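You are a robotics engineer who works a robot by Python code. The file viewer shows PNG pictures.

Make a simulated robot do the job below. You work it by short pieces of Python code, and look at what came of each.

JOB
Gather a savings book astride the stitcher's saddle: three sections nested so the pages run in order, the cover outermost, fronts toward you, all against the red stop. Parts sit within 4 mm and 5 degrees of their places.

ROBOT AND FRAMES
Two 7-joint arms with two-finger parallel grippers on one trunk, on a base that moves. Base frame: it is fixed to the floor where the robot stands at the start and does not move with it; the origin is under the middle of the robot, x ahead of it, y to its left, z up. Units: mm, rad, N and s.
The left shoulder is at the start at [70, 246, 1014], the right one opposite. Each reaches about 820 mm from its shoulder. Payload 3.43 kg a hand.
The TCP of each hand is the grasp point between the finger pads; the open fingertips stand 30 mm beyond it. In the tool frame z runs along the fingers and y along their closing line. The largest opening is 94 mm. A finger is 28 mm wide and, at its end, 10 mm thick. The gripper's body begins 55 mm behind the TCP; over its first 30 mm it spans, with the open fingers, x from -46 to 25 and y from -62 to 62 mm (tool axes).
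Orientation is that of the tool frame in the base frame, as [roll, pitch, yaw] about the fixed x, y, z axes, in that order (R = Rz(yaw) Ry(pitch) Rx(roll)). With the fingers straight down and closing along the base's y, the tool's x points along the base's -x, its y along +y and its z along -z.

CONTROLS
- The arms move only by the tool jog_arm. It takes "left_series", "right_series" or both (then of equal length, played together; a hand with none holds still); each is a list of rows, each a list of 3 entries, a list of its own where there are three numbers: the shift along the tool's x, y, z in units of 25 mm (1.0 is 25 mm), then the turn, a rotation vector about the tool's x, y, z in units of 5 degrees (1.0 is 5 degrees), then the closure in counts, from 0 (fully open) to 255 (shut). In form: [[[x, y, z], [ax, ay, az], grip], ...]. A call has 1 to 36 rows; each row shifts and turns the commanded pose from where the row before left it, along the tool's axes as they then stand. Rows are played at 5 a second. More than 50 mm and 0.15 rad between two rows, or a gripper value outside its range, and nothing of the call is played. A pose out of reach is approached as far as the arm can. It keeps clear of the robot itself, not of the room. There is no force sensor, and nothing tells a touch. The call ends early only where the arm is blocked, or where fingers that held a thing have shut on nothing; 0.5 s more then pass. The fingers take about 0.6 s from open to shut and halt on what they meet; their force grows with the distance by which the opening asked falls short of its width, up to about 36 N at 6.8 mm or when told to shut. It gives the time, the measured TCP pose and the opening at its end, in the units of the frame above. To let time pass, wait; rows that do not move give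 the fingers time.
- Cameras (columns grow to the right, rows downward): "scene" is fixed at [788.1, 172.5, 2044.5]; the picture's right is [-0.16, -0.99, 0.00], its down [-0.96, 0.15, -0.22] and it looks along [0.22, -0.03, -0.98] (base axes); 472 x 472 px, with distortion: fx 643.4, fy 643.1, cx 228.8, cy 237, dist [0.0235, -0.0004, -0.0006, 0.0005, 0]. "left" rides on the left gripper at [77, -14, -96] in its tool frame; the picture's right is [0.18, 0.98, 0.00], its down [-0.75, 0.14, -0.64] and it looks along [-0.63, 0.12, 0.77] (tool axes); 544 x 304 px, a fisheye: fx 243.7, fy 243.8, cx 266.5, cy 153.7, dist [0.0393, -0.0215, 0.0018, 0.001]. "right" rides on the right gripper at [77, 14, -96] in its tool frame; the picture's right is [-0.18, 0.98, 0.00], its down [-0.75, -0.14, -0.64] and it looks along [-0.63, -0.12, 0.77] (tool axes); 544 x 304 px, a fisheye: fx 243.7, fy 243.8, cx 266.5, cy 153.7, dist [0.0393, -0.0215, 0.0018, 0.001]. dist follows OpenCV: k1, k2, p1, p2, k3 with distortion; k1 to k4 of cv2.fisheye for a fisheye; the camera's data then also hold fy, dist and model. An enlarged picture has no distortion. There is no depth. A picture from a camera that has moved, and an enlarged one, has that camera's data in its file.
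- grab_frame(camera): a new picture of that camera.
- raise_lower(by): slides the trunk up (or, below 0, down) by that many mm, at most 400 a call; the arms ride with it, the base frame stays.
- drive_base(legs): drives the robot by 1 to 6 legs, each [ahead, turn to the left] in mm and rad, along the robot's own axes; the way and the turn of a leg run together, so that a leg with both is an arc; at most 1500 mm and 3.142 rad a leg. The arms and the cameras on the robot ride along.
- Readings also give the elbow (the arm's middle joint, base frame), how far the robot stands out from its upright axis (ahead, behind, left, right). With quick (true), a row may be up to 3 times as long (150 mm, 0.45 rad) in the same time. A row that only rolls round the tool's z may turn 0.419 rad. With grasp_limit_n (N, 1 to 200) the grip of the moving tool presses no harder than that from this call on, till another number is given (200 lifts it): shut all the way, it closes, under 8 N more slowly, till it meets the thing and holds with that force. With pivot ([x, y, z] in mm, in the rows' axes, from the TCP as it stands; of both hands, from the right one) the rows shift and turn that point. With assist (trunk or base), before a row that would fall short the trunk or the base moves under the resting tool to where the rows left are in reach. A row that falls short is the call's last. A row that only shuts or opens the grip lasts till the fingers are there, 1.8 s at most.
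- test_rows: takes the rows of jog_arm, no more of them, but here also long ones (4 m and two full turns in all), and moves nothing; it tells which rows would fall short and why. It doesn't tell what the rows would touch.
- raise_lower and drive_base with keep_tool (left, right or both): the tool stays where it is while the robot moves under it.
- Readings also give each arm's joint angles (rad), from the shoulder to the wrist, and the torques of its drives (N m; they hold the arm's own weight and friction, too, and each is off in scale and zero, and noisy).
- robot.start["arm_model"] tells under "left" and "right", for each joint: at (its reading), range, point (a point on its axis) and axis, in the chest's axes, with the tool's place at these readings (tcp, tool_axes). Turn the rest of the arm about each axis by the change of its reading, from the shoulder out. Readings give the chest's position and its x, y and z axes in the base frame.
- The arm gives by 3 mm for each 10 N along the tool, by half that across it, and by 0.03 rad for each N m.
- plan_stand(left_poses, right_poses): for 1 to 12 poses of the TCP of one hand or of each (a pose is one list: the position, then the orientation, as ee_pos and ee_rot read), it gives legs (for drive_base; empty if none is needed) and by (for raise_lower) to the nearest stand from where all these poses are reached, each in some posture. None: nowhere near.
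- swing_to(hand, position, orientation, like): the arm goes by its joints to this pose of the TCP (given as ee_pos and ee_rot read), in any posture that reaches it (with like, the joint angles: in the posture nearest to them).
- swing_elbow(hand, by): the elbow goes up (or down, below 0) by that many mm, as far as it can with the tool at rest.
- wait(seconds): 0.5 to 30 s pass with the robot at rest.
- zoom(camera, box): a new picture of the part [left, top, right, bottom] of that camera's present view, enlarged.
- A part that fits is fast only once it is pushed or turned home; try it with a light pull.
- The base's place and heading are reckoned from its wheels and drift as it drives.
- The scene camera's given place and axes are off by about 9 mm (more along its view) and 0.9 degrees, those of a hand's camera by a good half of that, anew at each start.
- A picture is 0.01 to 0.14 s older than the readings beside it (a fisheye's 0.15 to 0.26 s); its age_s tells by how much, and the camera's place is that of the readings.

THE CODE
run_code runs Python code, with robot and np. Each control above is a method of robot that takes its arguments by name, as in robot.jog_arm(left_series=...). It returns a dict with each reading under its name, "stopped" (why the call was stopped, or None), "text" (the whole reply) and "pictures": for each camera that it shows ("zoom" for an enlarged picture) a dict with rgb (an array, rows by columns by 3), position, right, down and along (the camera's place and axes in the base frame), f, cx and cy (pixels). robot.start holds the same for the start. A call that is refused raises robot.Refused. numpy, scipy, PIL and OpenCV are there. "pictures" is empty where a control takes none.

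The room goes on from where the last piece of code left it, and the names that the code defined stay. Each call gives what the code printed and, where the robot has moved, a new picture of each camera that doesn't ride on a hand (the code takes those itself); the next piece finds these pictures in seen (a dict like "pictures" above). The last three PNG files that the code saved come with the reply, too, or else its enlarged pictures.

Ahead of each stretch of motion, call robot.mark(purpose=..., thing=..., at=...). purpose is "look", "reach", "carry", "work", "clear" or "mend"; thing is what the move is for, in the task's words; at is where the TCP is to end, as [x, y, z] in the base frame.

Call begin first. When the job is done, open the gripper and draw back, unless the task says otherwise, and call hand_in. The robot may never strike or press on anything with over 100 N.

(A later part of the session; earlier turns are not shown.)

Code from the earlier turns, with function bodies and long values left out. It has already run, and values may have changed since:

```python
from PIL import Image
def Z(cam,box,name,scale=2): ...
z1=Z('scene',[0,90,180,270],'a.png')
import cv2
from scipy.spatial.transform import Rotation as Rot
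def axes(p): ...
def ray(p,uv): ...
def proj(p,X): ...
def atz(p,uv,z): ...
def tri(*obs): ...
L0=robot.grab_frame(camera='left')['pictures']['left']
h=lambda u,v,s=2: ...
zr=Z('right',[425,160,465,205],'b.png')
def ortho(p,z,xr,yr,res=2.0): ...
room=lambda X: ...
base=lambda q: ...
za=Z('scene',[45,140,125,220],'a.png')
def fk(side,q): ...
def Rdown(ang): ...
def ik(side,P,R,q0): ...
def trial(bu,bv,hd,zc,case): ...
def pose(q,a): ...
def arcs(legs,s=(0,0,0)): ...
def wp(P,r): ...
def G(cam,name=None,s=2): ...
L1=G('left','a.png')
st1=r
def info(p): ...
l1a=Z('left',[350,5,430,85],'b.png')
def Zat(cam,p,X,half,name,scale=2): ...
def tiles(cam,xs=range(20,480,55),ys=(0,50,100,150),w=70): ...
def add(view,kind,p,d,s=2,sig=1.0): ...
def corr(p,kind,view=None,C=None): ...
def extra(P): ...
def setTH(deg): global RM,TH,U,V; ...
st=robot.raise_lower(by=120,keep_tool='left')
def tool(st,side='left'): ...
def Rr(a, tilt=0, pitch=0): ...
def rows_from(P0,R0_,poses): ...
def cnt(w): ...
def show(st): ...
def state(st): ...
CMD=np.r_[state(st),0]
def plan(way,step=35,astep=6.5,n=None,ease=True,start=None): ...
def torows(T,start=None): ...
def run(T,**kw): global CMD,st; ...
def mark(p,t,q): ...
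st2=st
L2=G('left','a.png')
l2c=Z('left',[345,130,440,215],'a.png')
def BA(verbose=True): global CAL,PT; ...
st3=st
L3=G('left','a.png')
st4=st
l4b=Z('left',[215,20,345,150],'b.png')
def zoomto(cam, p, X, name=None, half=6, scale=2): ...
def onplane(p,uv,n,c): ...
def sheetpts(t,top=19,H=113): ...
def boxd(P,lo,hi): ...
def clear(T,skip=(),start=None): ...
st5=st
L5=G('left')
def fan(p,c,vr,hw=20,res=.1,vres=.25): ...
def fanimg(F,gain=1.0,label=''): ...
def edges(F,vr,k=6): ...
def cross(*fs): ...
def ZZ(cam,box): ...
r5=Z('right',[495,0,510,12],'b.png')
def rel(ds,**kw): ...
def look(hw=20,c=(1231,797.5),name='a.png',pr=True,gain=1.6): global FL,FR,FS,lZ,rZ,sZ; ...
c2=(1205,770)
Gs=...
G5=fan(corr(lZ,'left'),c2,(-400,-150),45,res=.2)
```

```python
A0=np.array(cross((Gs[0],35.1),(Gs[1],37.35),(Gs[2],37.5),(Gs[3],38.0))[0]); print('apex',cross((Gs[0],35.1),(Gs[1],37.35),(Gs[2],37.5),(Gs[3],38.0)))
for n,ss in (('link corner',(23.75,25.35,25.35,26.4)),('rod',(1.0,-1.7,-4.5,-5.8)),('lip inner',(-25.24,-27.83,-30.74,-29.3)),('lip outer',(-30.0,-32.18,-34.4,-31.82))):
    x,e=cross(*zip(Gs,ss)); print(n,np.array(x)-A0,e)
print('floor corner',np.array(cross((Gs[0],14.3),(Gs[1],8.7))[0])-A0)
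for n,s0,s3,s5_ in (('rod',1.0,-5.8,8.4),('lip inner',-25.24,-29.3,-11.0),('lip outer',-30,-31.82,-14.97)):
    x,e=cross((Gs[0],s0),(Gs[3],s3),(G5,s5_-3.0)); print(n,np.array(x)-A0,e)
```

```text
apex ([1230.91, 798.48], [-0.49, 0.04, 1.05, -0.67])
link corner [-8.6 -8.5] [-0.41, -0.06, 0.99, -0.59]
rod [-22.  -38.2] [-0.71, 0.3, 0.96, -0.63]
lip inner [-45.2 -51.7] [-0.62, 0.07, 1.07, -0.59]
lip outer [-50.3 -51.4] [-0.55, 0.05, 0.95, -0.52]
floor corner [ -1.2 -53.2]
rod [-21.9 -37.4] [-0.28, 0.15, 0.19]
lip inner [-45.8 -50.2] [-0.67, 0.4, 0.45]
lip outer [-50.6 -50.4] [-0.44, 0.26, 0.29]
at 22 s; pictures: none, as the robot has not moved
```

```python
APX=np.array([CMD[0]-1.7,CMD[2]-93.4-17.1]); print('apex in commanded coordinates',APX)
def tent(r,phi,lift=0.,corner=8.5):
    S=r*np.array([np.sin(np.radians(phi)),np.cos(np.radians(phi))])
    piv=np.array([-corner,-corner]) if phi<45 else np.zeros(2)
    df=(piv-S)/np.linalg.norm(piv-S); e=np.array([1,-1])/2**.5
    q=S@e+np.sqrt(110**2-(S@S-(S@e)**2)); db=(q*e-S)/110
    af=np.degrees(np.arctan2(df[0],-df[1])); ab=np.degrees(np.arctan2(db[0],-db[1]))
    return S,af,ab,S+113*df,q
def tentpose(r,phi,tmax=12.5,d=11,ztip=28.):
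    S,af,ab,E,q=tent(r,phi); b=max((af+ab)/2,-tmax); zh=ztip-d*np.cos(np.radians((ab-af)/2))
    P=APX+S-zh*np.array([np.sin(np.radians(b)),-np.cos(np.radians(b))])
    return np.array([P[0],CMD[1],P[1],270,b,0,255])
path=[(89,7),(85,15),(82,23),(79,31),(74,39),(66,44),(57,47),(47,49),(37,50),(27,50)]
for r_,ph in path:
    S,af,ab,E,q=tent(r_,ph); print(r_,ph,S,'front %.0f back %.0f bis %.1f'%(af,ab,(af+ab)/2),'edge',E,'rod gap %.1f'%(np.linalg.norm(E-[-22,-38])-4.7),'foot %.0f'%q,tentpose(r_,ph))
T=np.array([tentpose(*p) for p in path]); tr=robot.test_rows(left_series=torows(T))['text']; print(tr)
T2_=np.array([tentpose(*p,tmax=16) for p in path]); print(robot.test_rows(left_series=torows(T2_))['text'])
assert 'every row' in tr
run(T[:4]); print(st['left_joint torques'])
def look2():
    a=ZZ('scene',[0,110,130,240]); b=ZZ('right',[495,0,510,12]); c=ZZ('left',[190,0,370,180])
    Image.fromarray(a['rgb']).resize((944,944),Image.LANCZOS).save('a.png')
    Image.fromarray(b['rgb'][272:,272:]).resize((816,816),Image.LANCZOS).save('b.png')
    Image.fromarray((255*(c['rgb']/255.)**.65).astype(np.uint8)).resize((1088,1088),Image.LANCZOS).save('c.png'); return a,b,c
pa,pb,pc_=look2()
```

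```text
apex in commanded coordinates [1234.3  799.2]
89 7 [10.8 88.3] front -11 back 5 bis -3.0 edge [-11.3 -22.5] rod gap 14.2 foot 30 [1246.  -216.5  904.6  270.    -3.     0.   255. ]
85 15 [22.  82.1] front -19 back 3 bis -7.8 edge [-14.1 -25. ] rod gap 10.5 foot 39 [1258.6 -216.5  898.3  270.    -7.8    0.   255. ]
82 23 [32.  75.5] front -26 back 1 bis -12.2 edge [-17.1 -26.3] rod gap 8.0 foot 49 [1270.  -216.5  891.6  270.   -12.2    0.   255. ]
79 31 [40.7 67.7] front -33 back 1 bis -16.0 edge [-20.6 -27.2] rod gap 6.2 foot 60 [1278.8 -216.5  884.   270.   -12.5    0.   255. ]
74 39 [46.6 57.5] front -40 back 3 bis -18.4 edge [-25.8 -29.3] rod gap 4.8 foot 74 [1284.7 -216.5  874.   270.   -12.5    0.   255. ]
66 44 [45.8 47.5] front -44 back 8 bis -18.0 edge [-32.9 -33.6] rod gap 7.0 foot 87 [1284.1 -216.5  864.4  270.   -12.5    0.   255. ]
57 47 [41.7 38.9] front -47 back 14 bis -16.6 edge [-41.  -38.2] rod gap 14.3 foot 96 [1280.  -216.5  856.1  270.   -12.5    0.   255. ]
47 49 [35.5 30.8] front -49 back 20 bis -14.6 edge [-49.8 -43.3] rod gap 23.6 foot 103 [1273.9 -216.5  848.5  270.   -12.5    0.   255. ]
37 50 [28.3 23.8] front -50 back 25 bis -12.3 edge [-58.2 -48.9] rod gap 33.1 foot 107 [1266.8 -216.5  841.8  270.   -12.3    0.   255. ]
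27 50 [20.7 17.4] front -50 back 31 bis -9.6 edge [-65.9 -55.3] rod gap 42.5 foot 109 [1258.2 -216.5  835.9  270.    -9.6    0.   255. ]
every row is in reach
every row is in reach
t 23.4 room [1278.2 -215.8  885.5] ang 269.80 tilt -12.58 pitch 0.06 w 6.0 stopped None q [1.981, 0.887, -0.33, 0.672, 0.522, -1.641, 2.161] elbow [1006.1 -180.9 1180.6] chest [508.0, 84.6, 1134.6]
cmd-meas [0.52, -0.66, -1.53, 0.2, 0.08, -0.06]
[11.73, -6.48, -0.82, -6.37, -0.12, -0.3, 0.02]
at 23 s; pictures: scene, a.png, b.png, c.png
```

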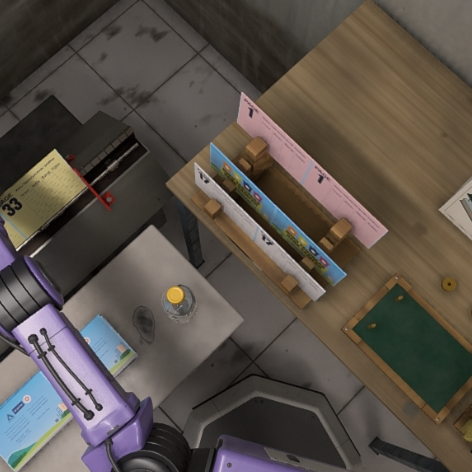

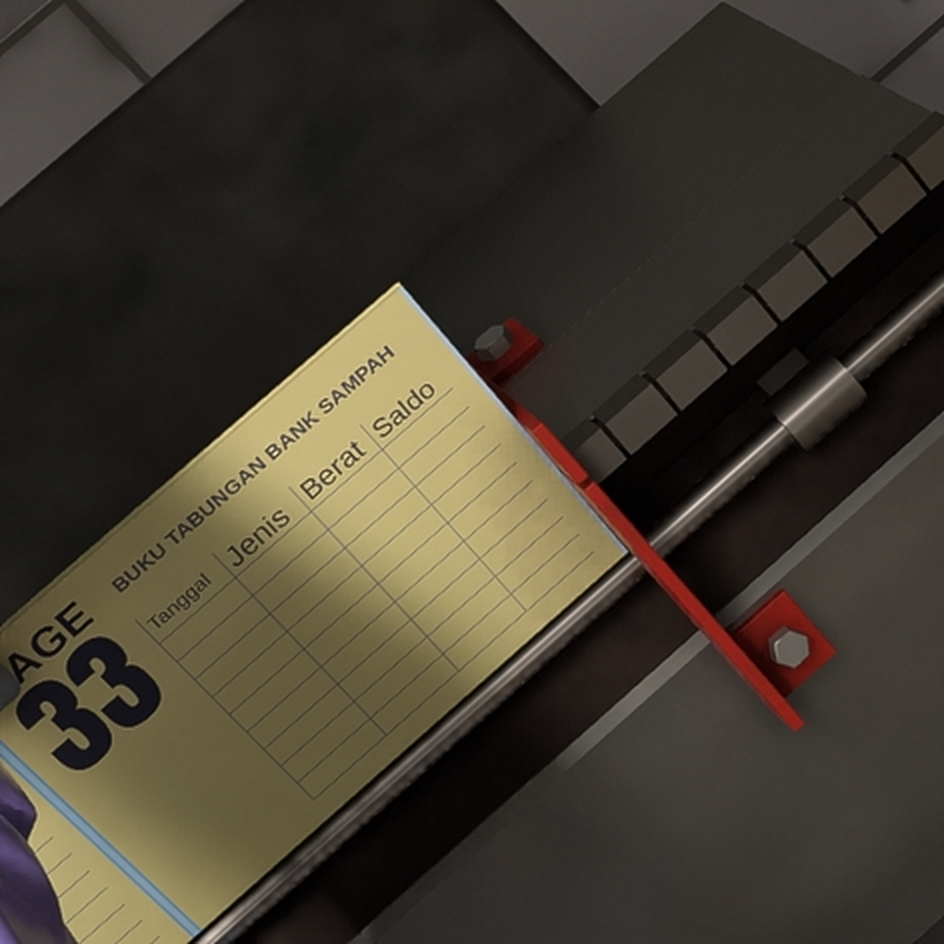

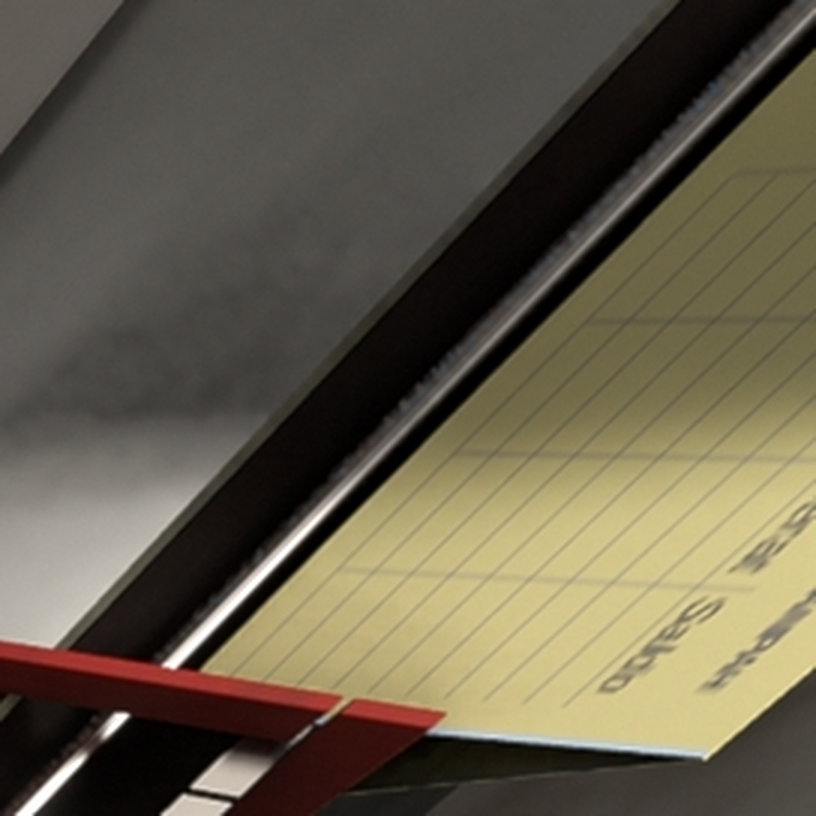

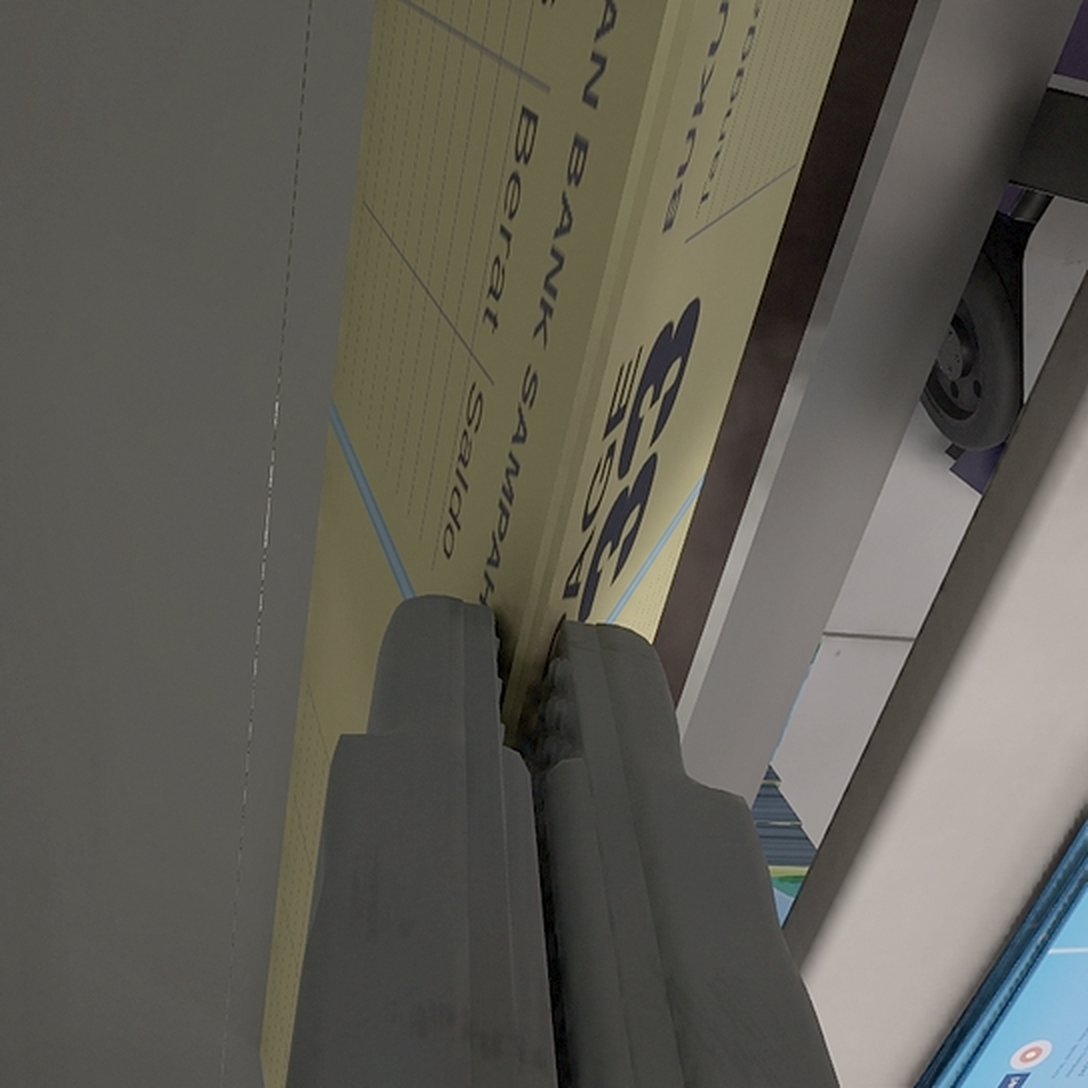

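```python
AP=np.array([1231.3,797.7])
def rcam(b):
    # right view, shifted so that the stop matches the first picture from this pose
    p=corr(dict(r5,rgb=b['rgb']),'right'); p['position']=p['position']-base([2.3*.661,4.5,2.3*.75]); return p
def corner(a,b,ua,ub,sa=2):
    X,e=tri((corr(a,'scene'),h(*ua,sa)),(rcam(b),(272+(ub[0]+.5)/3-.5,272+(ub[1]+.5)/3-.5))); q=room(X); return q-[AP[0],-374.2,AP[1]],e
print('spine corner',corner(pa,pb,(400,286),(707,757)))
def line(a,b,cc,vs=((-360,-300),(-290,-235)),vr=(-365,-290),hw=10,k=3):
    F1=fan(corr(a,'scene'),AP+cc,(-400,-150),hw); F2=fan(rcam(b),AP+cc,(-400,-150),hw)
    e1=[edges(F1,v,k) for v in vs]; e2=edges(F2,vr,k); print(e1,e2)
    s1=max(e1[0],key=lambda t:t[1])[0]; s2=max(e2,key=lambda t:t[1])[0]; return np.array(cross((F1,s1),(F2,s2))[0])-AP
print('front edge',line(pa,pb,(-21,-26),hw=3.5)); print('spine',line(pa,pb,(40.5,68.5),hw=5))
```

```text
spine corner (array([40.4,  0.3, 67.8]), array([0.4, 0.4]))
[[(-0.69, 5.1), (-1.58, 30.3), (-2.79, 9.6)], [(-0.68, 3.3), (-1.56, 19.9), (-3.02, 7.0)]] [(0.64, 0.4), (-0.46, 2.5), (-1.91, 18.4)]
front edge [-22.1 -27.6]
[[(0.71, 42.3), (-0.18, 14.2), (-0.98, 6.8)], [(0.74, 15.5), (-0.12, 4.3), (-0.89, 4.6)]] [(-0.15, 1.9), (-2.37, 0.2), (-4.28, 0.2)]
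spine [41.8 67.3]
at 23 s; pictures: none, as the robot has not moved
```

```python
T=np.array([tentpose(*p,tmax=15.5,d=8,ztip=25) for p in path[4:]]); T[:,1]+=0.4; print(T)
tr=robot.test_rows(left_series=torows(T))['text']; print(tr); assert 'every row' in tr
run(T); print(st['left_joint torques'])
pa,pb,pc_=look2()
```

```text
[[1285.6 -216.1  873.6  270.   -15.5    0.   255. ]
 [1284.9 -216.1  863.8  270.   -15.5    0.   255. ]
 [1280.8 -216.1  855.5  270.   -15.5    0.   255. ]
 [1274.4 -216.1  847.8  270.   -14.6    0.   255. ]
 [1266.6 -216.1  841.2  270.   -12.3    0.   255. ]
 [1258.1 -216.1  835.2  270.    -9.6    0.   255. ]]
every row is in reach
t 25.0 room [1257.5 -215.8  837.7] ang 269.97 tilt -9.83 pitch 0.00 w 0.1 stopped stopped in row 6 (left hand): the held thing left the tool; the commanded pose is now the measured one q [2.032, 0.86, -0.38, 0.902, 0.419, -1.333, 2.042] elbow [1002.  -182.7 1187.9] chest [507.0, 84.3, 1135.9]
cmd-meas [0.66, -0.31, -2.5, 0.03, 0.25, -0.0]
[12.7, -7.99, -0.53, -5.3, -0.11, -0.21, 0.0]
at 25 s; pictures: scene, a.png, b.png, c.png
```

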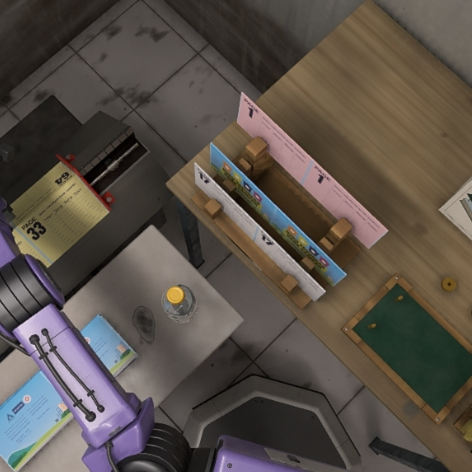

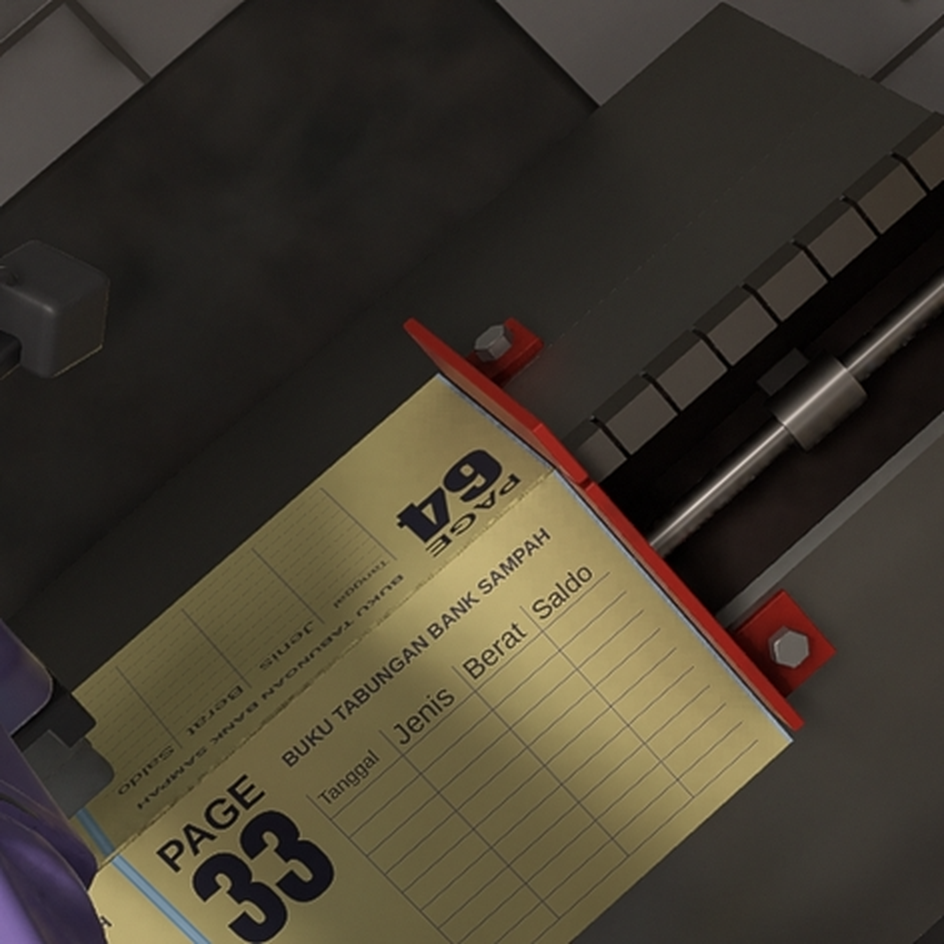

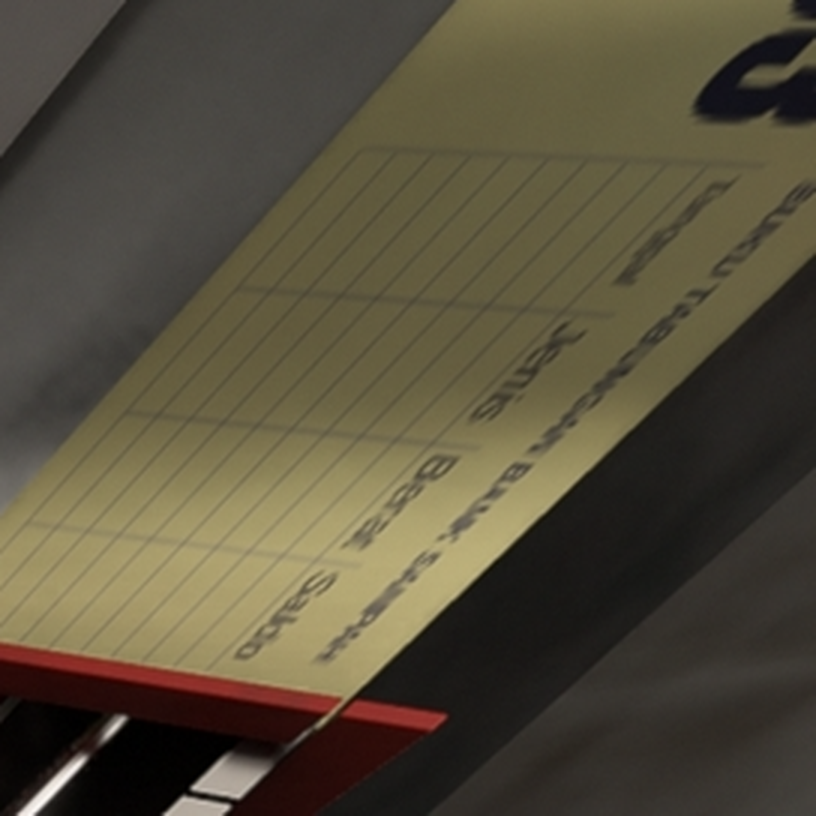

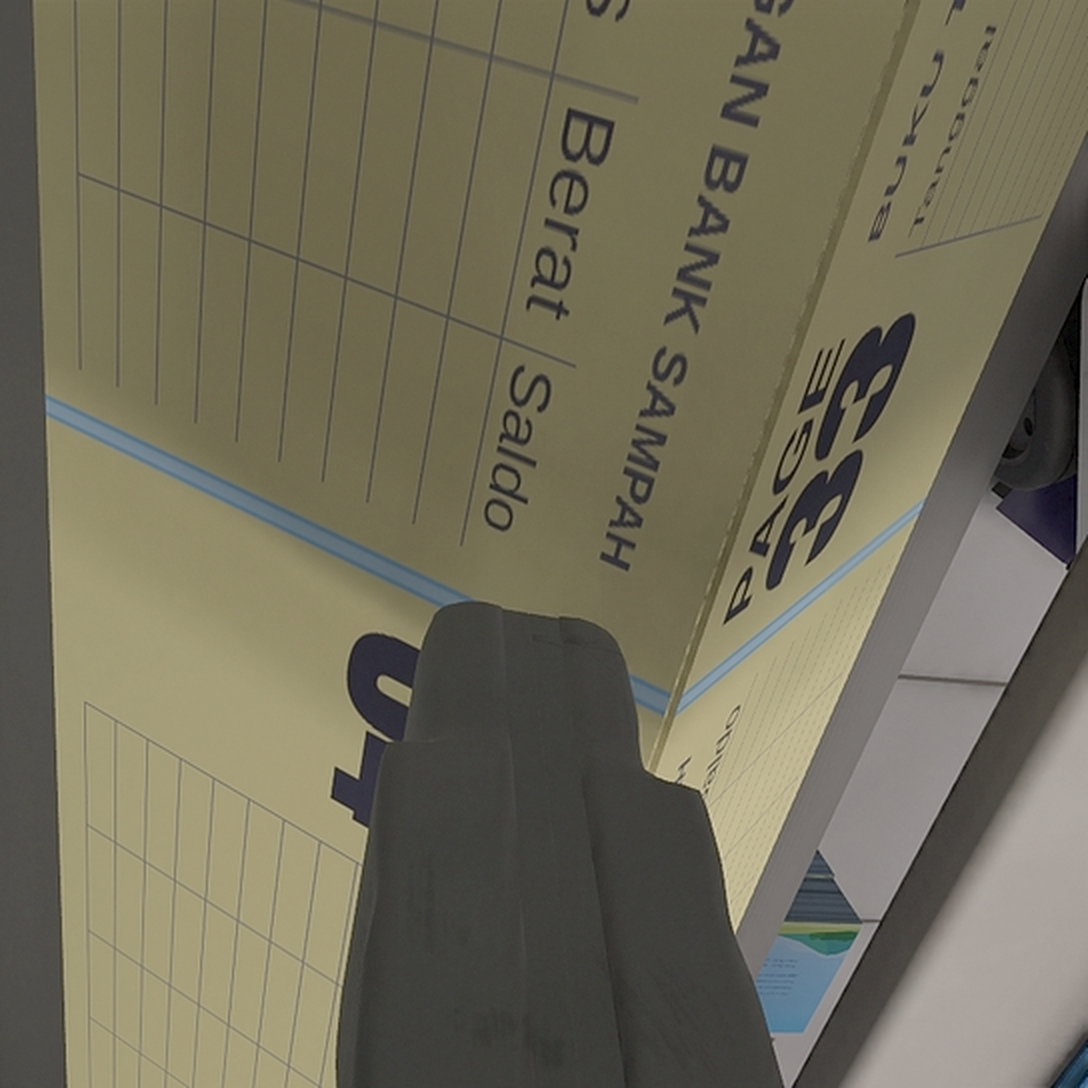

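```python
def slopeview(p,side,off,vr=(-385,-345),sr=(-5,125),res=.05,sres=.25):
    # picture laid onto the saddle's slope (side -1 front, +1 back), off mm above it; columns v, rows distance from crest
    s=np.arange(*sr,sres); v=np.arange(*vr,res); S,Vv=np.meshgrid(s,v,indexing='ij'); k=2**-.5
    P=base(np.stack([AP[0]+side*k*(S+off),Vv,AP[1]-k*S+k*off],-1).reshape(-1,3)); uv=proj(p,P).reshape(S.shape+(2,)).astype(np.float32)
    im=cv2.remap(np.ascontiguousarray(p['rgb']),uv[...,0],uv[...,1],cv2.INTER_CUBIC); im=(255*(im/255.)**.7).astype(np.uint8)
    for t in range(int(vr[0]),int(vr[1])):
        c=int(round((t-vr[0])/res)); cv2.line(im,(c,im.shape[0]-(12 if t%5==0 else 5)),(c,im.shape[0]),(0,255,0),1)
        if t%5==0: cv2.putText(im,str(t),(c-18,im.shape[0]-15),0,.4,(0,255,0),1)
    for t in range(0,int(sr[1]),10):
        r=int((t-sr[0])/sres); cv2.line(im,(0,r),(8,r),(0,255,0),1); cv2.putText(im,str(t),(10,r+4),0,.4,(0,255,0),1)
    return im
def seat(off):
    a=ZZ('scene',[42,142,122,222]); p=corr(a,'scene')
    Image.fromarray(a['rgb']).resize((944,944),Image.LANCZOS).save('a.png')
    Image.fromarray(np.hstack([slopeview(p,-1,off,(-382,-358)),slopeview(p,1,off,(-382,-358))])).save('b.png'); return a
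sy=seat(1.0)
p=corr(za,'scene'); Image.fromarray(np.hstack([slopeview(p,-1,0,(-382,-358)),slopeview(p,1,0,(-382,-358))])).save('c.png')
print('front edge',line(pa,pb,(-80.6,-79.2),hw=5,vr=(-345,-290)))
F=fan(rcam(pb),AP,(-400,-150),10); print('crest right',edges(F,(-350,-290),3))
F=fan(corr(pa,'scene'),AP,(-400,-150),6); print('crest scene',edges(F,(-360,-300),4),edges(F,(-280,-230),4))
```

```text
[[(1.61, 3.2), (0.7, 18.5), (-0.19, 2.9)], [(4.49, 0.2), (2.57, 0.1), (0.79, 0.6)]] [(3.43, 0.3), (2.9, 0.3), (0.29, 2.8)]
front edge [-79.7 -79.8]
crest right [(3.25, 1.4), (1.82, 17.3), (-9.56, 6.2)]
crest scene [(5.04, 7.7), (4.38, 4.2), (3.68, 6.6), (-0.2, 7.8)] [(5.07, 5.8), (0.66, 2.1), (-0.16, 6.6), (-0.95, 1.0)]
at 25 s; pictures: a.png, b.png, c.png
```

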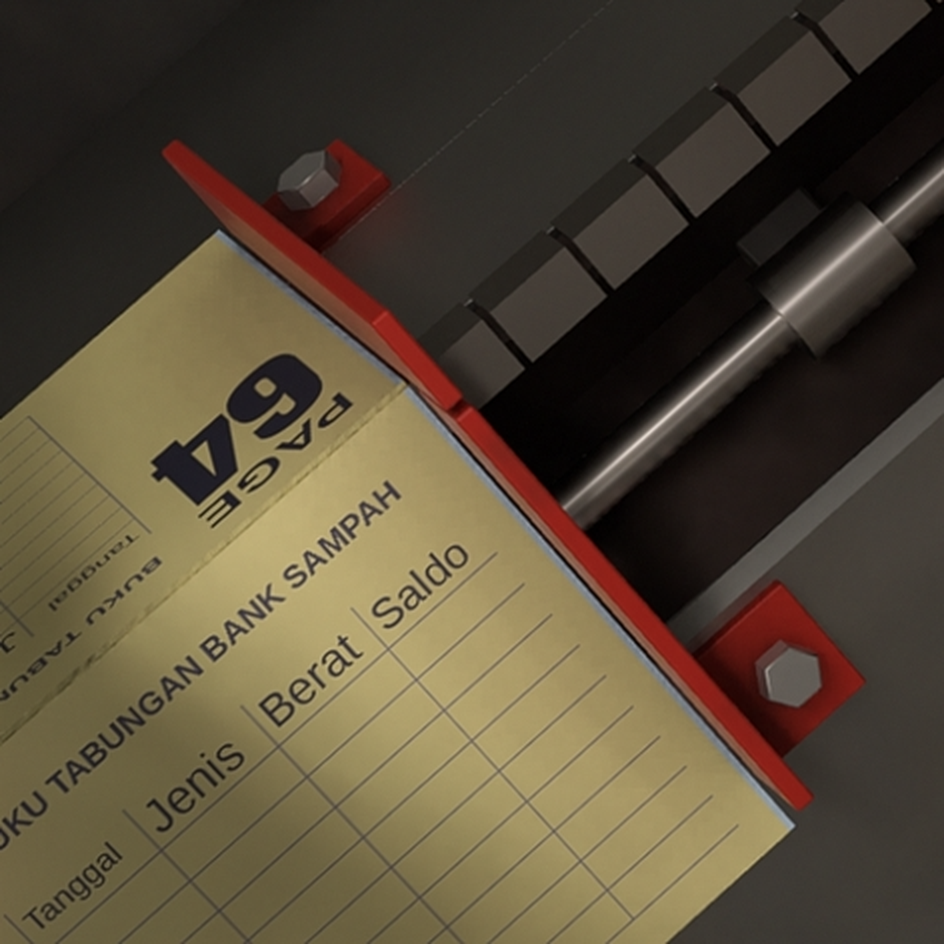

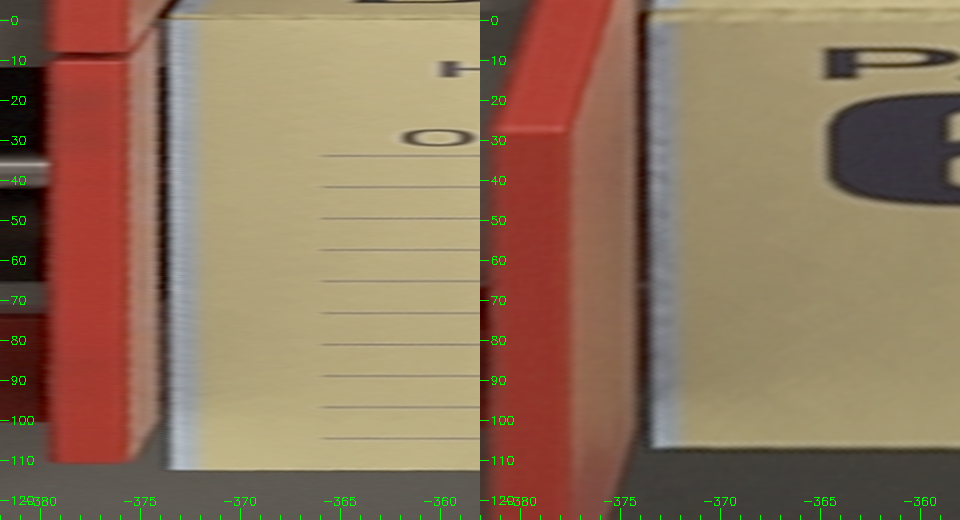

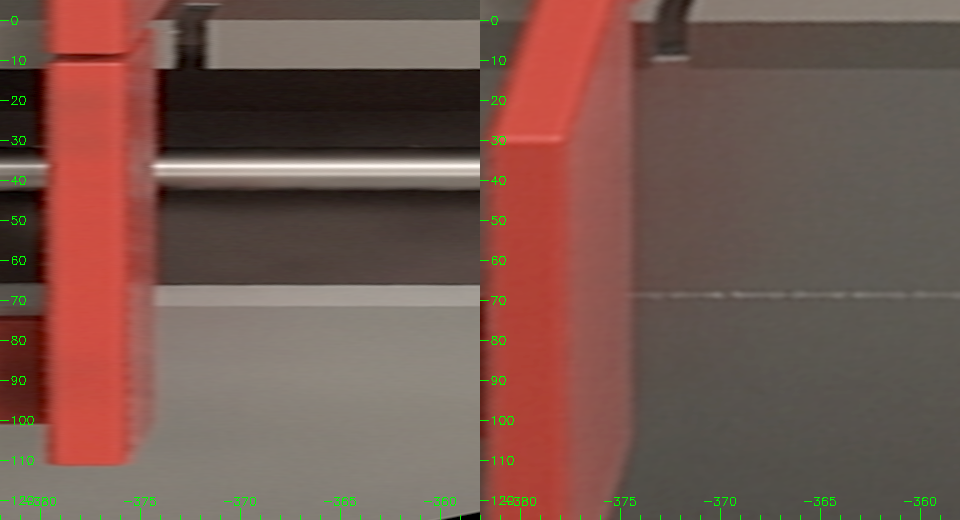

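```python
CAMR=np.mean([tool(s_)[1].T@axes(p_) for s_,p_ in ((robot.start,L0),(st1,L1),(st2,L2),(st3,L3),(st4,l4b),(st5,L5))],0); u_,_,vt_=np.linalg.svd(CAMR); CAMR=u_@vt_
CAMP=np.mean([tool(s_)[1].T@(p_['position']-tool(s_)[0]) for s_,p_ in ((robot.start,L0),(st1,L1),(st2,L2),(st3,L3),(st4,l4b),(st5,L5))],0); print(CAMP)
def best():
    p=G('left'); u_,_,vt_=np.linalg.svd(axes(p)); R=u_@vt_@CAMR.T; P=p['position']-R@CAMP
    s2=state({'left_ee_pos':P,'left_ee_rot':Rot.from_matrix(R).as_euler('xyz')}); s1=state(st)
    print('readings',s1.round(2).tolist(),s2.round(2).tolist()); return (s1+s2)/2
CMD[:6]=best()
gw=room((PT['wF']+PT['wN'])/2)+[0,.7,18]; g20=cnt(20)
T=plan([[1250,-222,880,268,-6,0,235],[1215,-285,985,252,0,0,g20],[1110,-420,1055,218,0,0,g20],[950,-510,1065,188,0,0,g20],[gw[0],gw[1],1035,180,0,0,g20]],step=42)
T=np.vstack([T[:-1],[[gw[0],gw[1],z,180,0,0,g20] for z in (1024,1005,994,gw[2])]]); print(T)
tr=robot.test_rows(left_series=torows(T))['text']; print(tr); assert 'every row' in tr
mark('reach','the section with page 17 in the rack',gw)
run(T); print(best()-CMD[:6])
l7=Z('left',[215,20,345,150],'a.png')
```

```text
[ 76.8 -14.6 -96.1]
readings [1257.47, -215.79, 837.7, 269.97, -9.83, 0.0] [1257.39, -214.87, 835.45, 270.0, -9.8, -0.04]
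[[1255.3 -216.7  851.1  269.5   -8.4   -0.   247.9]
 [1249.8 -222.2  880.7  267.9   -5.9    0.   234.7]
 [1240.5 -237.   919.4  264.    -3.3    0.   219.6]
 [1229.1 -259.5  956.   258.4   -1.     0.   206.7]
 [1215.9 -283.5  983.6  252.4   -0.     0.   200.8]
 [1200.9 -307.2 1002.7  246.5    0.     0.   200.7]
 [1183.7 -333.3 1019.8  240.2    0.     0.   200.7]
 [1164.5 -360.2 1034.4  233.7    0.     0.   200.7]
 [1143.1 -386.6 1045.7  227.1    0.     0.   200.7]
 [1119.7 -411.2 1053.2  220.5    0.     0.   200.7]
 [1093.6 -433.4 1057.1  214.     0.     0.   200.7]
 [1062.2 -455.7 1060.2  207.2    0.     0.   200.7]
 [1027.1 -476.9 1062.7  200.3    0.     0.   200.7]
 [ 990.2 -495.2 1064.3  193.9    0.     0.   200.7]
 [ 953.3 -509.  1065.   188.4    0.     0.   200.7]
 [ 916.5 -518.5 1056.7  184.     0.     0.   200.7]
 [ 887.9 -523.8 1042.2  181.2    0.     0.   200.7]
 [ 874.4 -525.5 1024.   180.     0.     0.   200.7]
 [ 874.4 -525.5 1005.   180.     0.     0.   200.7]
 [ 874.4 -525.5  994.   180.     0.     0.   200.7]
 [ 874.4 -525.5  989.4  180.     0.     0.   200.7]]
every row is in reach
t 29.7 room [ 875.8 -525.8  988.3] ang 180.19 tilt -0.09 pitch 0.06 w 21.1 stopped None q [2.712, 0.017, 0.166, 1.909, 0.136, -0.949, 1.518] elbow [ 789.  -275.  1387.3] chest [507.5, 84.6, 1136.2]
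cmd-meas [-1.43, 0.25, 1.11, -0.19, 0.09, -0.06]
readings [875.82, -525.75, 988.3, 180.19, -0.09, 0.06] [875.06, -525.09, 987.06, 180.13, 0.03, 0.1]
[ 1.   0.1 -1.7  0.2 -0.   0.1]
at 30 s; pictures: scene, a.png
```

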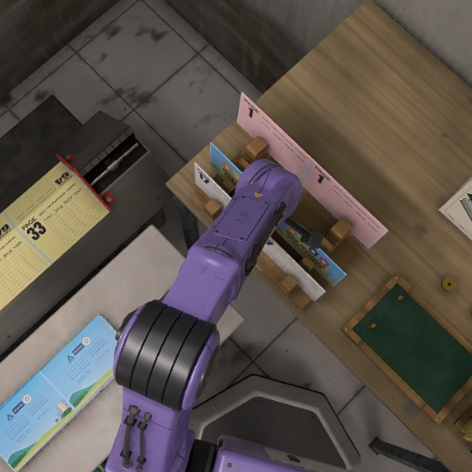

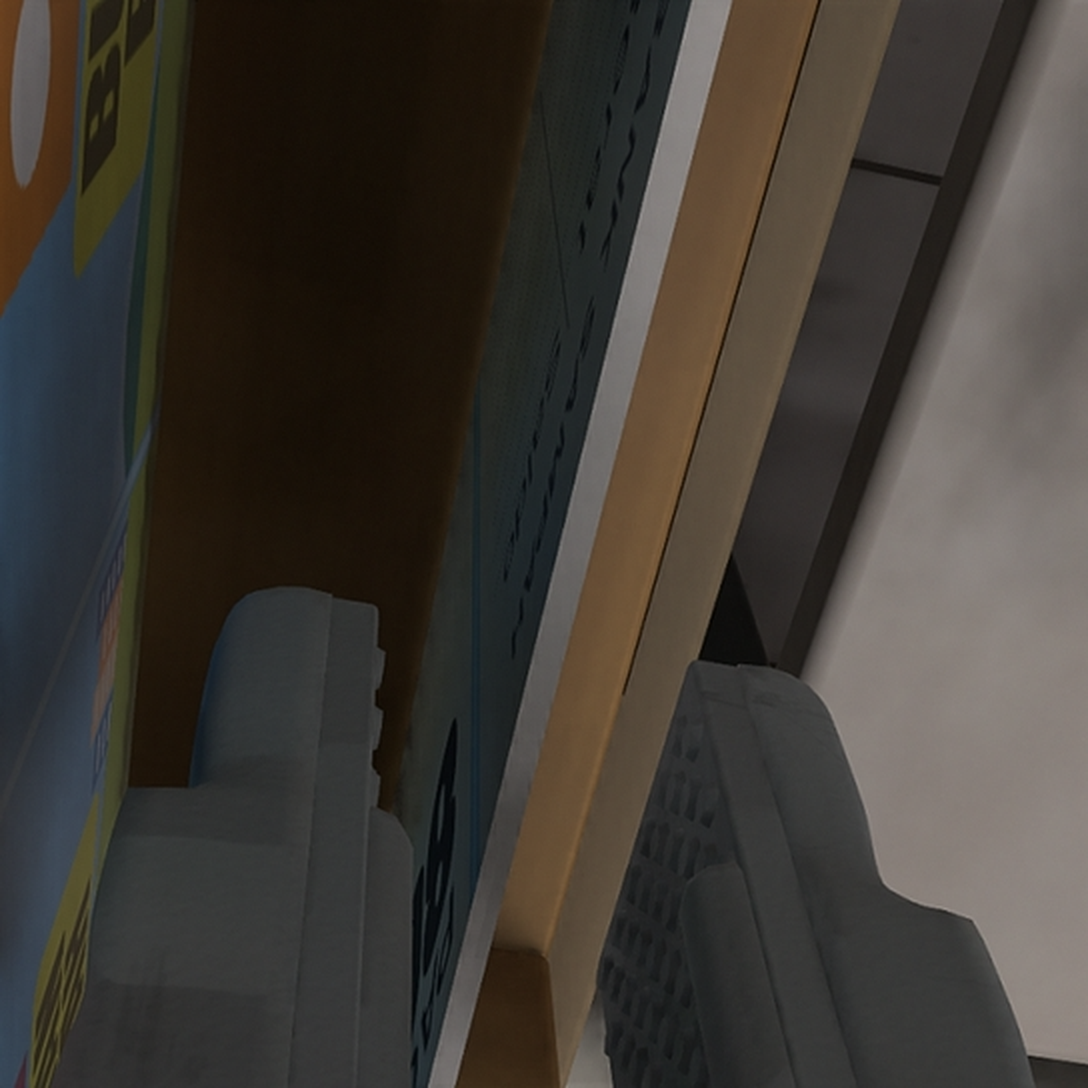

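```python
CMD[:4]+=[.8,.1,-1.4,.12]
def pickcarry(z_lift,way,skip,thing):
    c0=CMD.copy(); c0[6]=255
    T=np.vstack([c0,plan([[c0[0],c0[1]+.3,c0[2]+z_lift*.55,*c0[3:]]]+way,step=36,start=c0)])
    print(len(T),clear(T[3:],skip=skip,start=T[2])); tr=robot.test_rows(left_series=torows(T))['text']; print(tr); assert 'every row' in tr
    return T
way=[[CMD[0]+8,-517,1078,180.5,0,0,255],[960,-478,1095,185,0,0,255],[1090,-395,1085,208,0,0,255],[1187,-275,1035,246,0,0,255],[1220,-209,980,267,0,0,255],[1226.5,-208,935,270,0,0,255]]
T=pickcarry(95,way,('white',),'17'); print(T[:8])
mark('reach','the section with page 17 in the rack',CMD)
run(T[:1],grasp_limit_n=6); assert 0.8<st['left_width']<3
mark('carry','the section with page 17, to the saddle',[1231,-214,860])
run(T[1:]); print(best()-CMD[:6])
look()
```

```text
23 {'pink': 103, 'cover': 31, 'bottle': 90, 'stop': 6, 'posts': 73}
every row is in reach
[[ 875.2 -525.4  988.   180.1    0.     0.   255. ]
 [ 875.2 -525.4 1000.5  180.1    0.     0.   255. ]
 [ 875.2 -525.2 1026.7  180.1    0.     0.   255. ]
 [ 878.  -522.  1063.8  180.3    0.     0.   255. ]
 [ 891.6 -511.6 1083.5  180.9    0.     0.   255. ]
 [ 923.6 -496.1 1091.8  182.6    0.     0.   255. ]
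 [ 959.  -478.6 1095.   184.9    0.     0.   255. ]
 [ 990.2 -461.1 1094.3  188.4    0.     0.   255. ]]
t 31.1 room [ 874.3 -526.1  988.8] ang 180.02 tilt -0.15 pitch -0.06 w 1.2 stopped None q [2.712, 0.017, 0.166, 1.908, 0.138, -0.955, 1.518] elbow [ 789.  -275.  1387.3] chest [507.4, 84.7, 1136.2]
cmd-meas [0.9, 0.65, -0.79, 0.1, 0.15, 0.06]
t 36.1 room [1227.3 -209.3  935.3] ang 269.80 tilt 0.03 pitch -0.11 w 1.7 stopped None q [2.574, 0.635, -0.726, 1.421, 0.257, -1.049, 1.983] elbow [ 947.5 -173.2 1310.9] chest [508.6, 84.5, 1135.1]
cmd-meas [-0.78, 1.31, -0.3, 0.2, -0.03, 0.11]
readings [1227.28, -209.31, 935.3, 269.8, 0.03, -0.11] [1226.22, -207.99, 933.52, 269.89, 0.12, -0.18]
[ 0.2 -0.6 -0.6 -0.2  0.1 -0.1]
S (-365, -300) [(19.3, 4.9), (16.7, 4.9), (13.6, 4.8), (-9.3, 8.0), (-13.03, 7.5)]
S (-260, -215) [(-6.13, 7.1), (-7.44, 6.3), (-13.95, 7.3), (-16.76, 5.4), (-18.32, 8.4)]
R (-352, -325) [(19.13, 2.7), (14.0, 2.8), (7.93, 2.7), (-7.31, 5.6), (-11.31, 5.2)]
R (-325, -290) [(19.2, 2.8), (14.07, 2.7), (13.02, 2.3), (-7.43, 4.2), (-11.34, 4.2)]
L (-255, -220) [(2.61, 13.2), (-3.29, 14.9), (-3.87, 7.4), (-21.47, 7.1), (-25.69, 7.0), (-26.19, 7.9)]
L (-210, -180) [(15.55, 15.3), (11.18, 11.1), (10.27, 12.2), (2.65, 11.5), (-3.75, 22.8), (-25.6, 28.0)]
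Lcam [ 12.6 226.3]
at 36 s; pictures: scene, a.png
```

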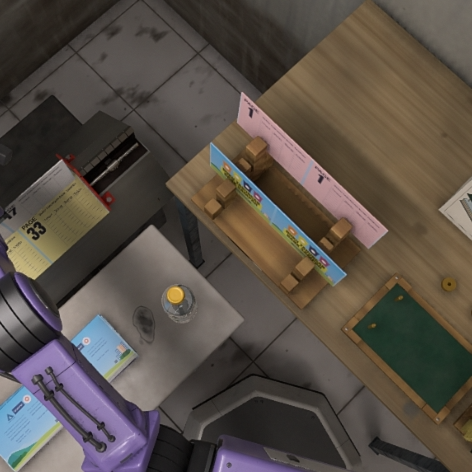

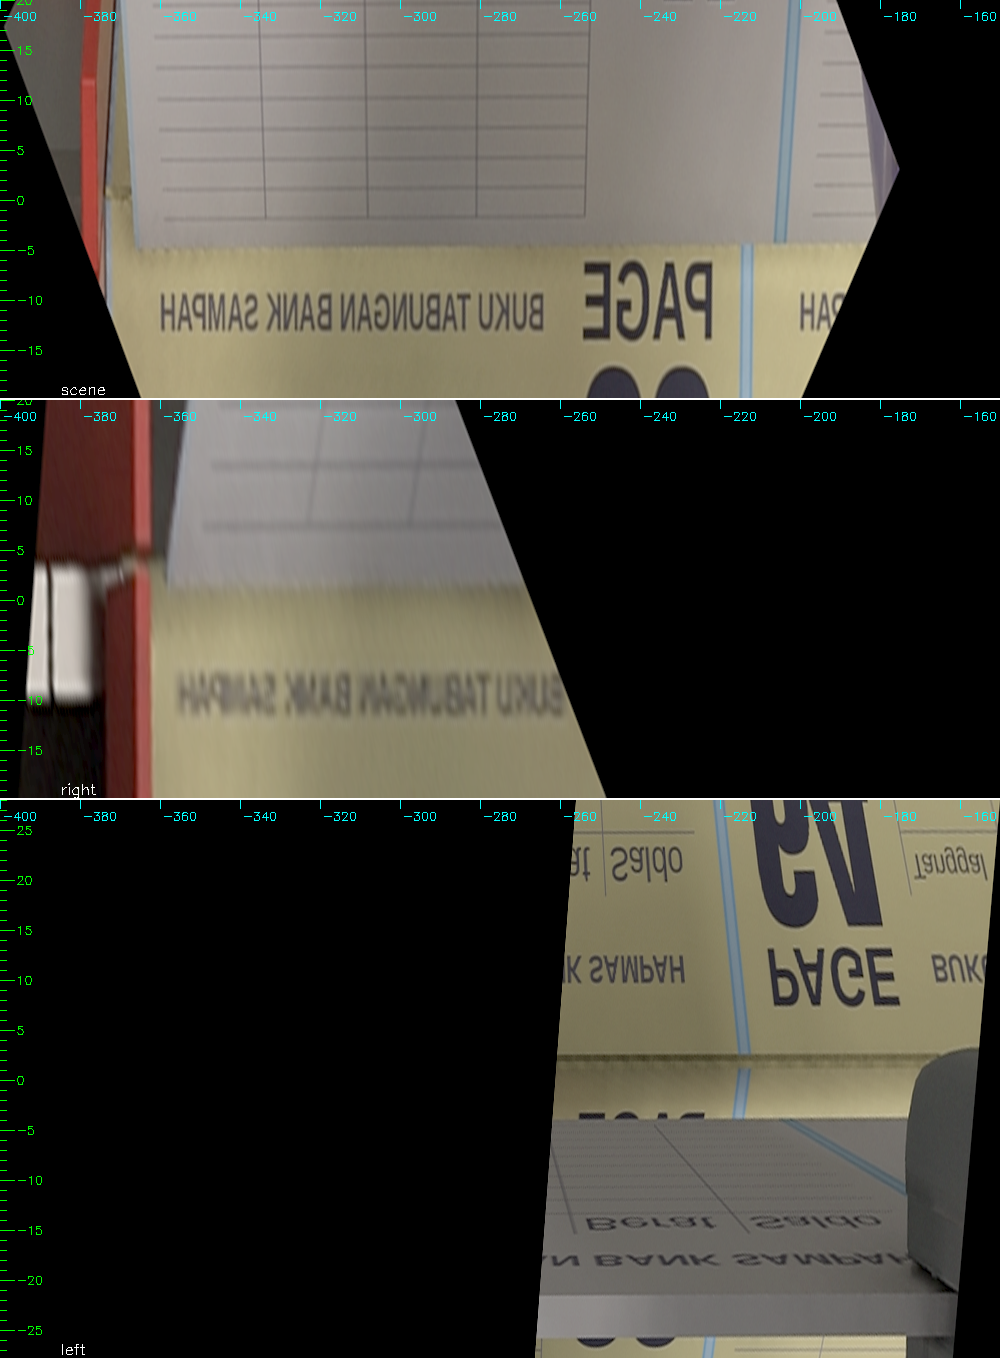

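```python
mark('work','open the section with page 17 on the saddle ridge',CMD[:3]+[15,-6.8,-6.5])
rel([(1,-5,-5),(2,-1.8,-1.5),(6,0,0),(6,0,-.2)])
look()
```

```text
t 37.3 room [1240.9 -214.5  928.3] ang 269.68 tilt -0.09 pitch -0.00 w 1.9 stopped None q [2.51, 0.667, -0.681, 1.328, 0.274, -1.089, 1.998] elbow [ 958.1 -175.8 1294.6] chest [508.6, 84.4, 1135.1]
cmd-meas [0.64, -0.26, 0.0, 0.32, 0.09, 0.0]
S (-365, -300) [(19.26, 5.8), (15.97, 5.8), (15.41, 5.6), (-9.28, 6.8), (-13.01, 7.0)]
S (-260, -215) [(-6.08, 8.7), (-7.4, 6.5), (-13.92, 8.1), (-16.78, 5.9), (-18.34, 9.0)]
R (-352, -325) [(18.89, 3.5), (13.45, 3.5), (0.18, 4.0), (-7.39, 5.6), (-11.52, 5.6)]
R (-325, -290) [(19.03, 2.9), (13.54, 3.1), (12.52, 2.5), (-7.57, 3.8), (-11.46, 4.6)]
L (-255, -220) [(-9.25, 13.2), (-11.63, 18.1), (-16.74, 13.1), (-19.6, 9.2), (-21.21, 12.3), (-22.28, 6.7)]
L (-210, -180) [(27.09, 13.1), (25.38, 13.0), (19.5, 16.8), (13.91, 10.4), (-8.98, 27.1), (-13.73, 16.2)]
Lcam [ 28.8 222.6]
at 37 s; pictures: scene, a.png
```

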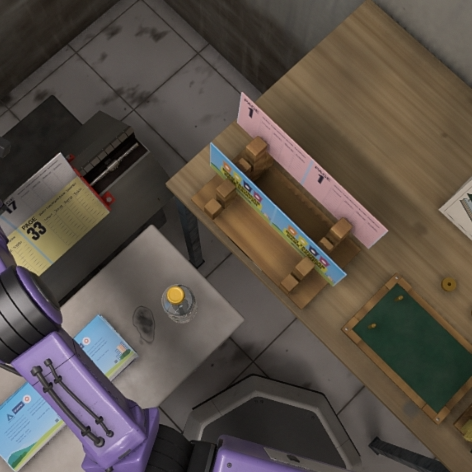

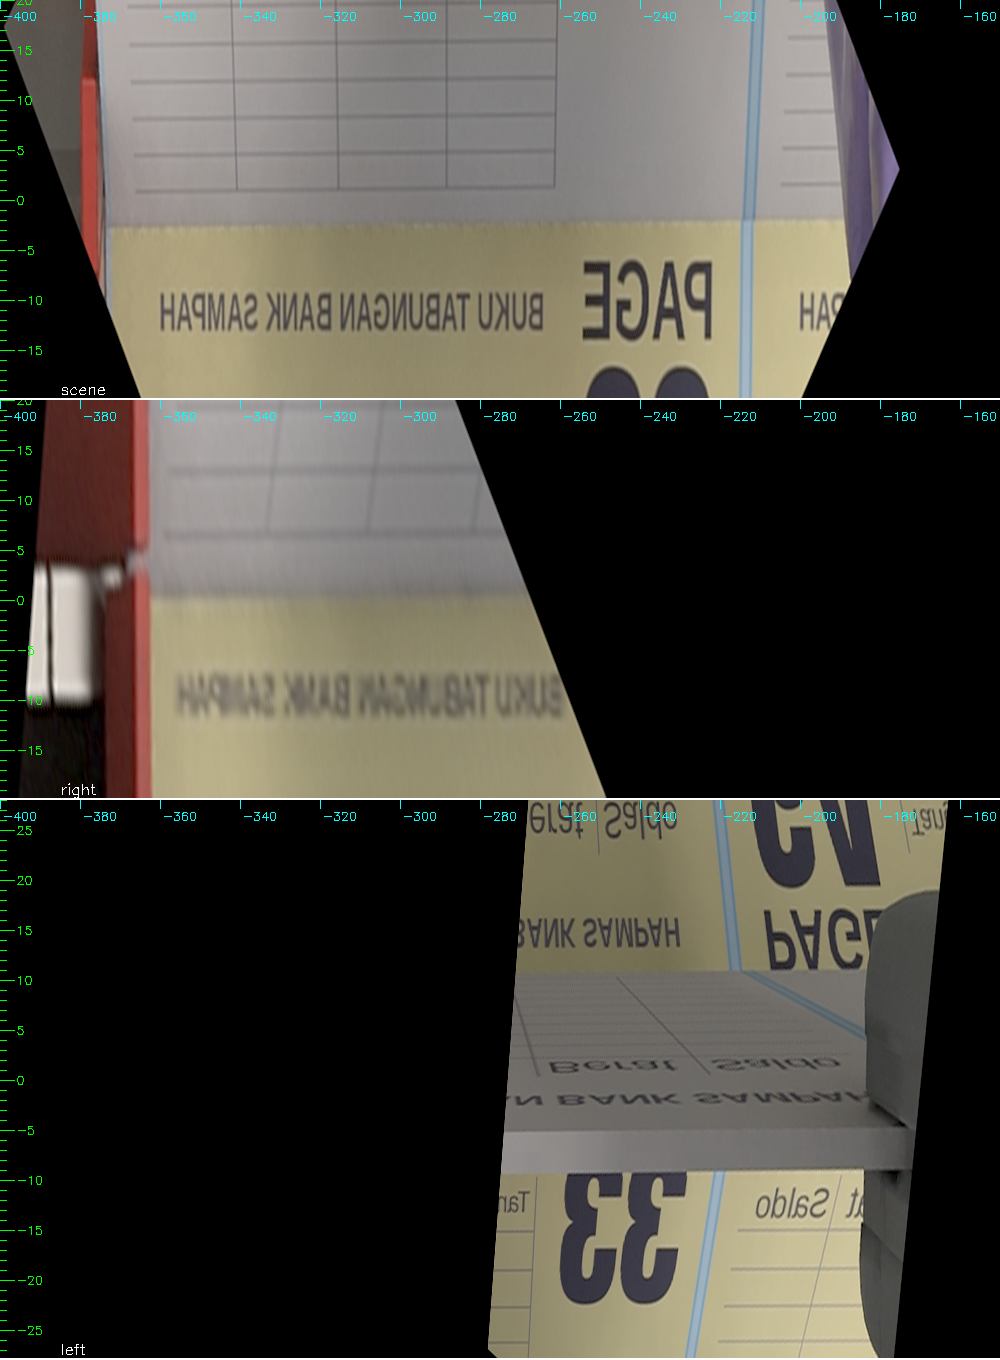

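```python
mark('carry','the section with page 17, onto the saddle',CMD[:3]+[-8.5,0,-74])
rel([(0,0,-5),(-4,.2,-9),(-4.5,0,-14),(0,0,-17),(0,0,-17),(0,0,-12)])
pa,pb,pc_=look2()
```

```text
t 38.9 room [1233.5 -214.7  853.6] ang 269.91 tilt 0.21 pitch 0.23 w 10.3 stopped None q [2.354, 0.738, -0.597, 1.339, 0.25, -0.902, 1.927] elbow [ 977.3 -181.8 1260. ] chest [508.4, 84.4, 1135.1]
cmd-meas [-0.54, 0.1, 0.7, 0.09, -0.21, -0.23]
at 39 s; pictures: scene, a.png, b.png, c.png
```

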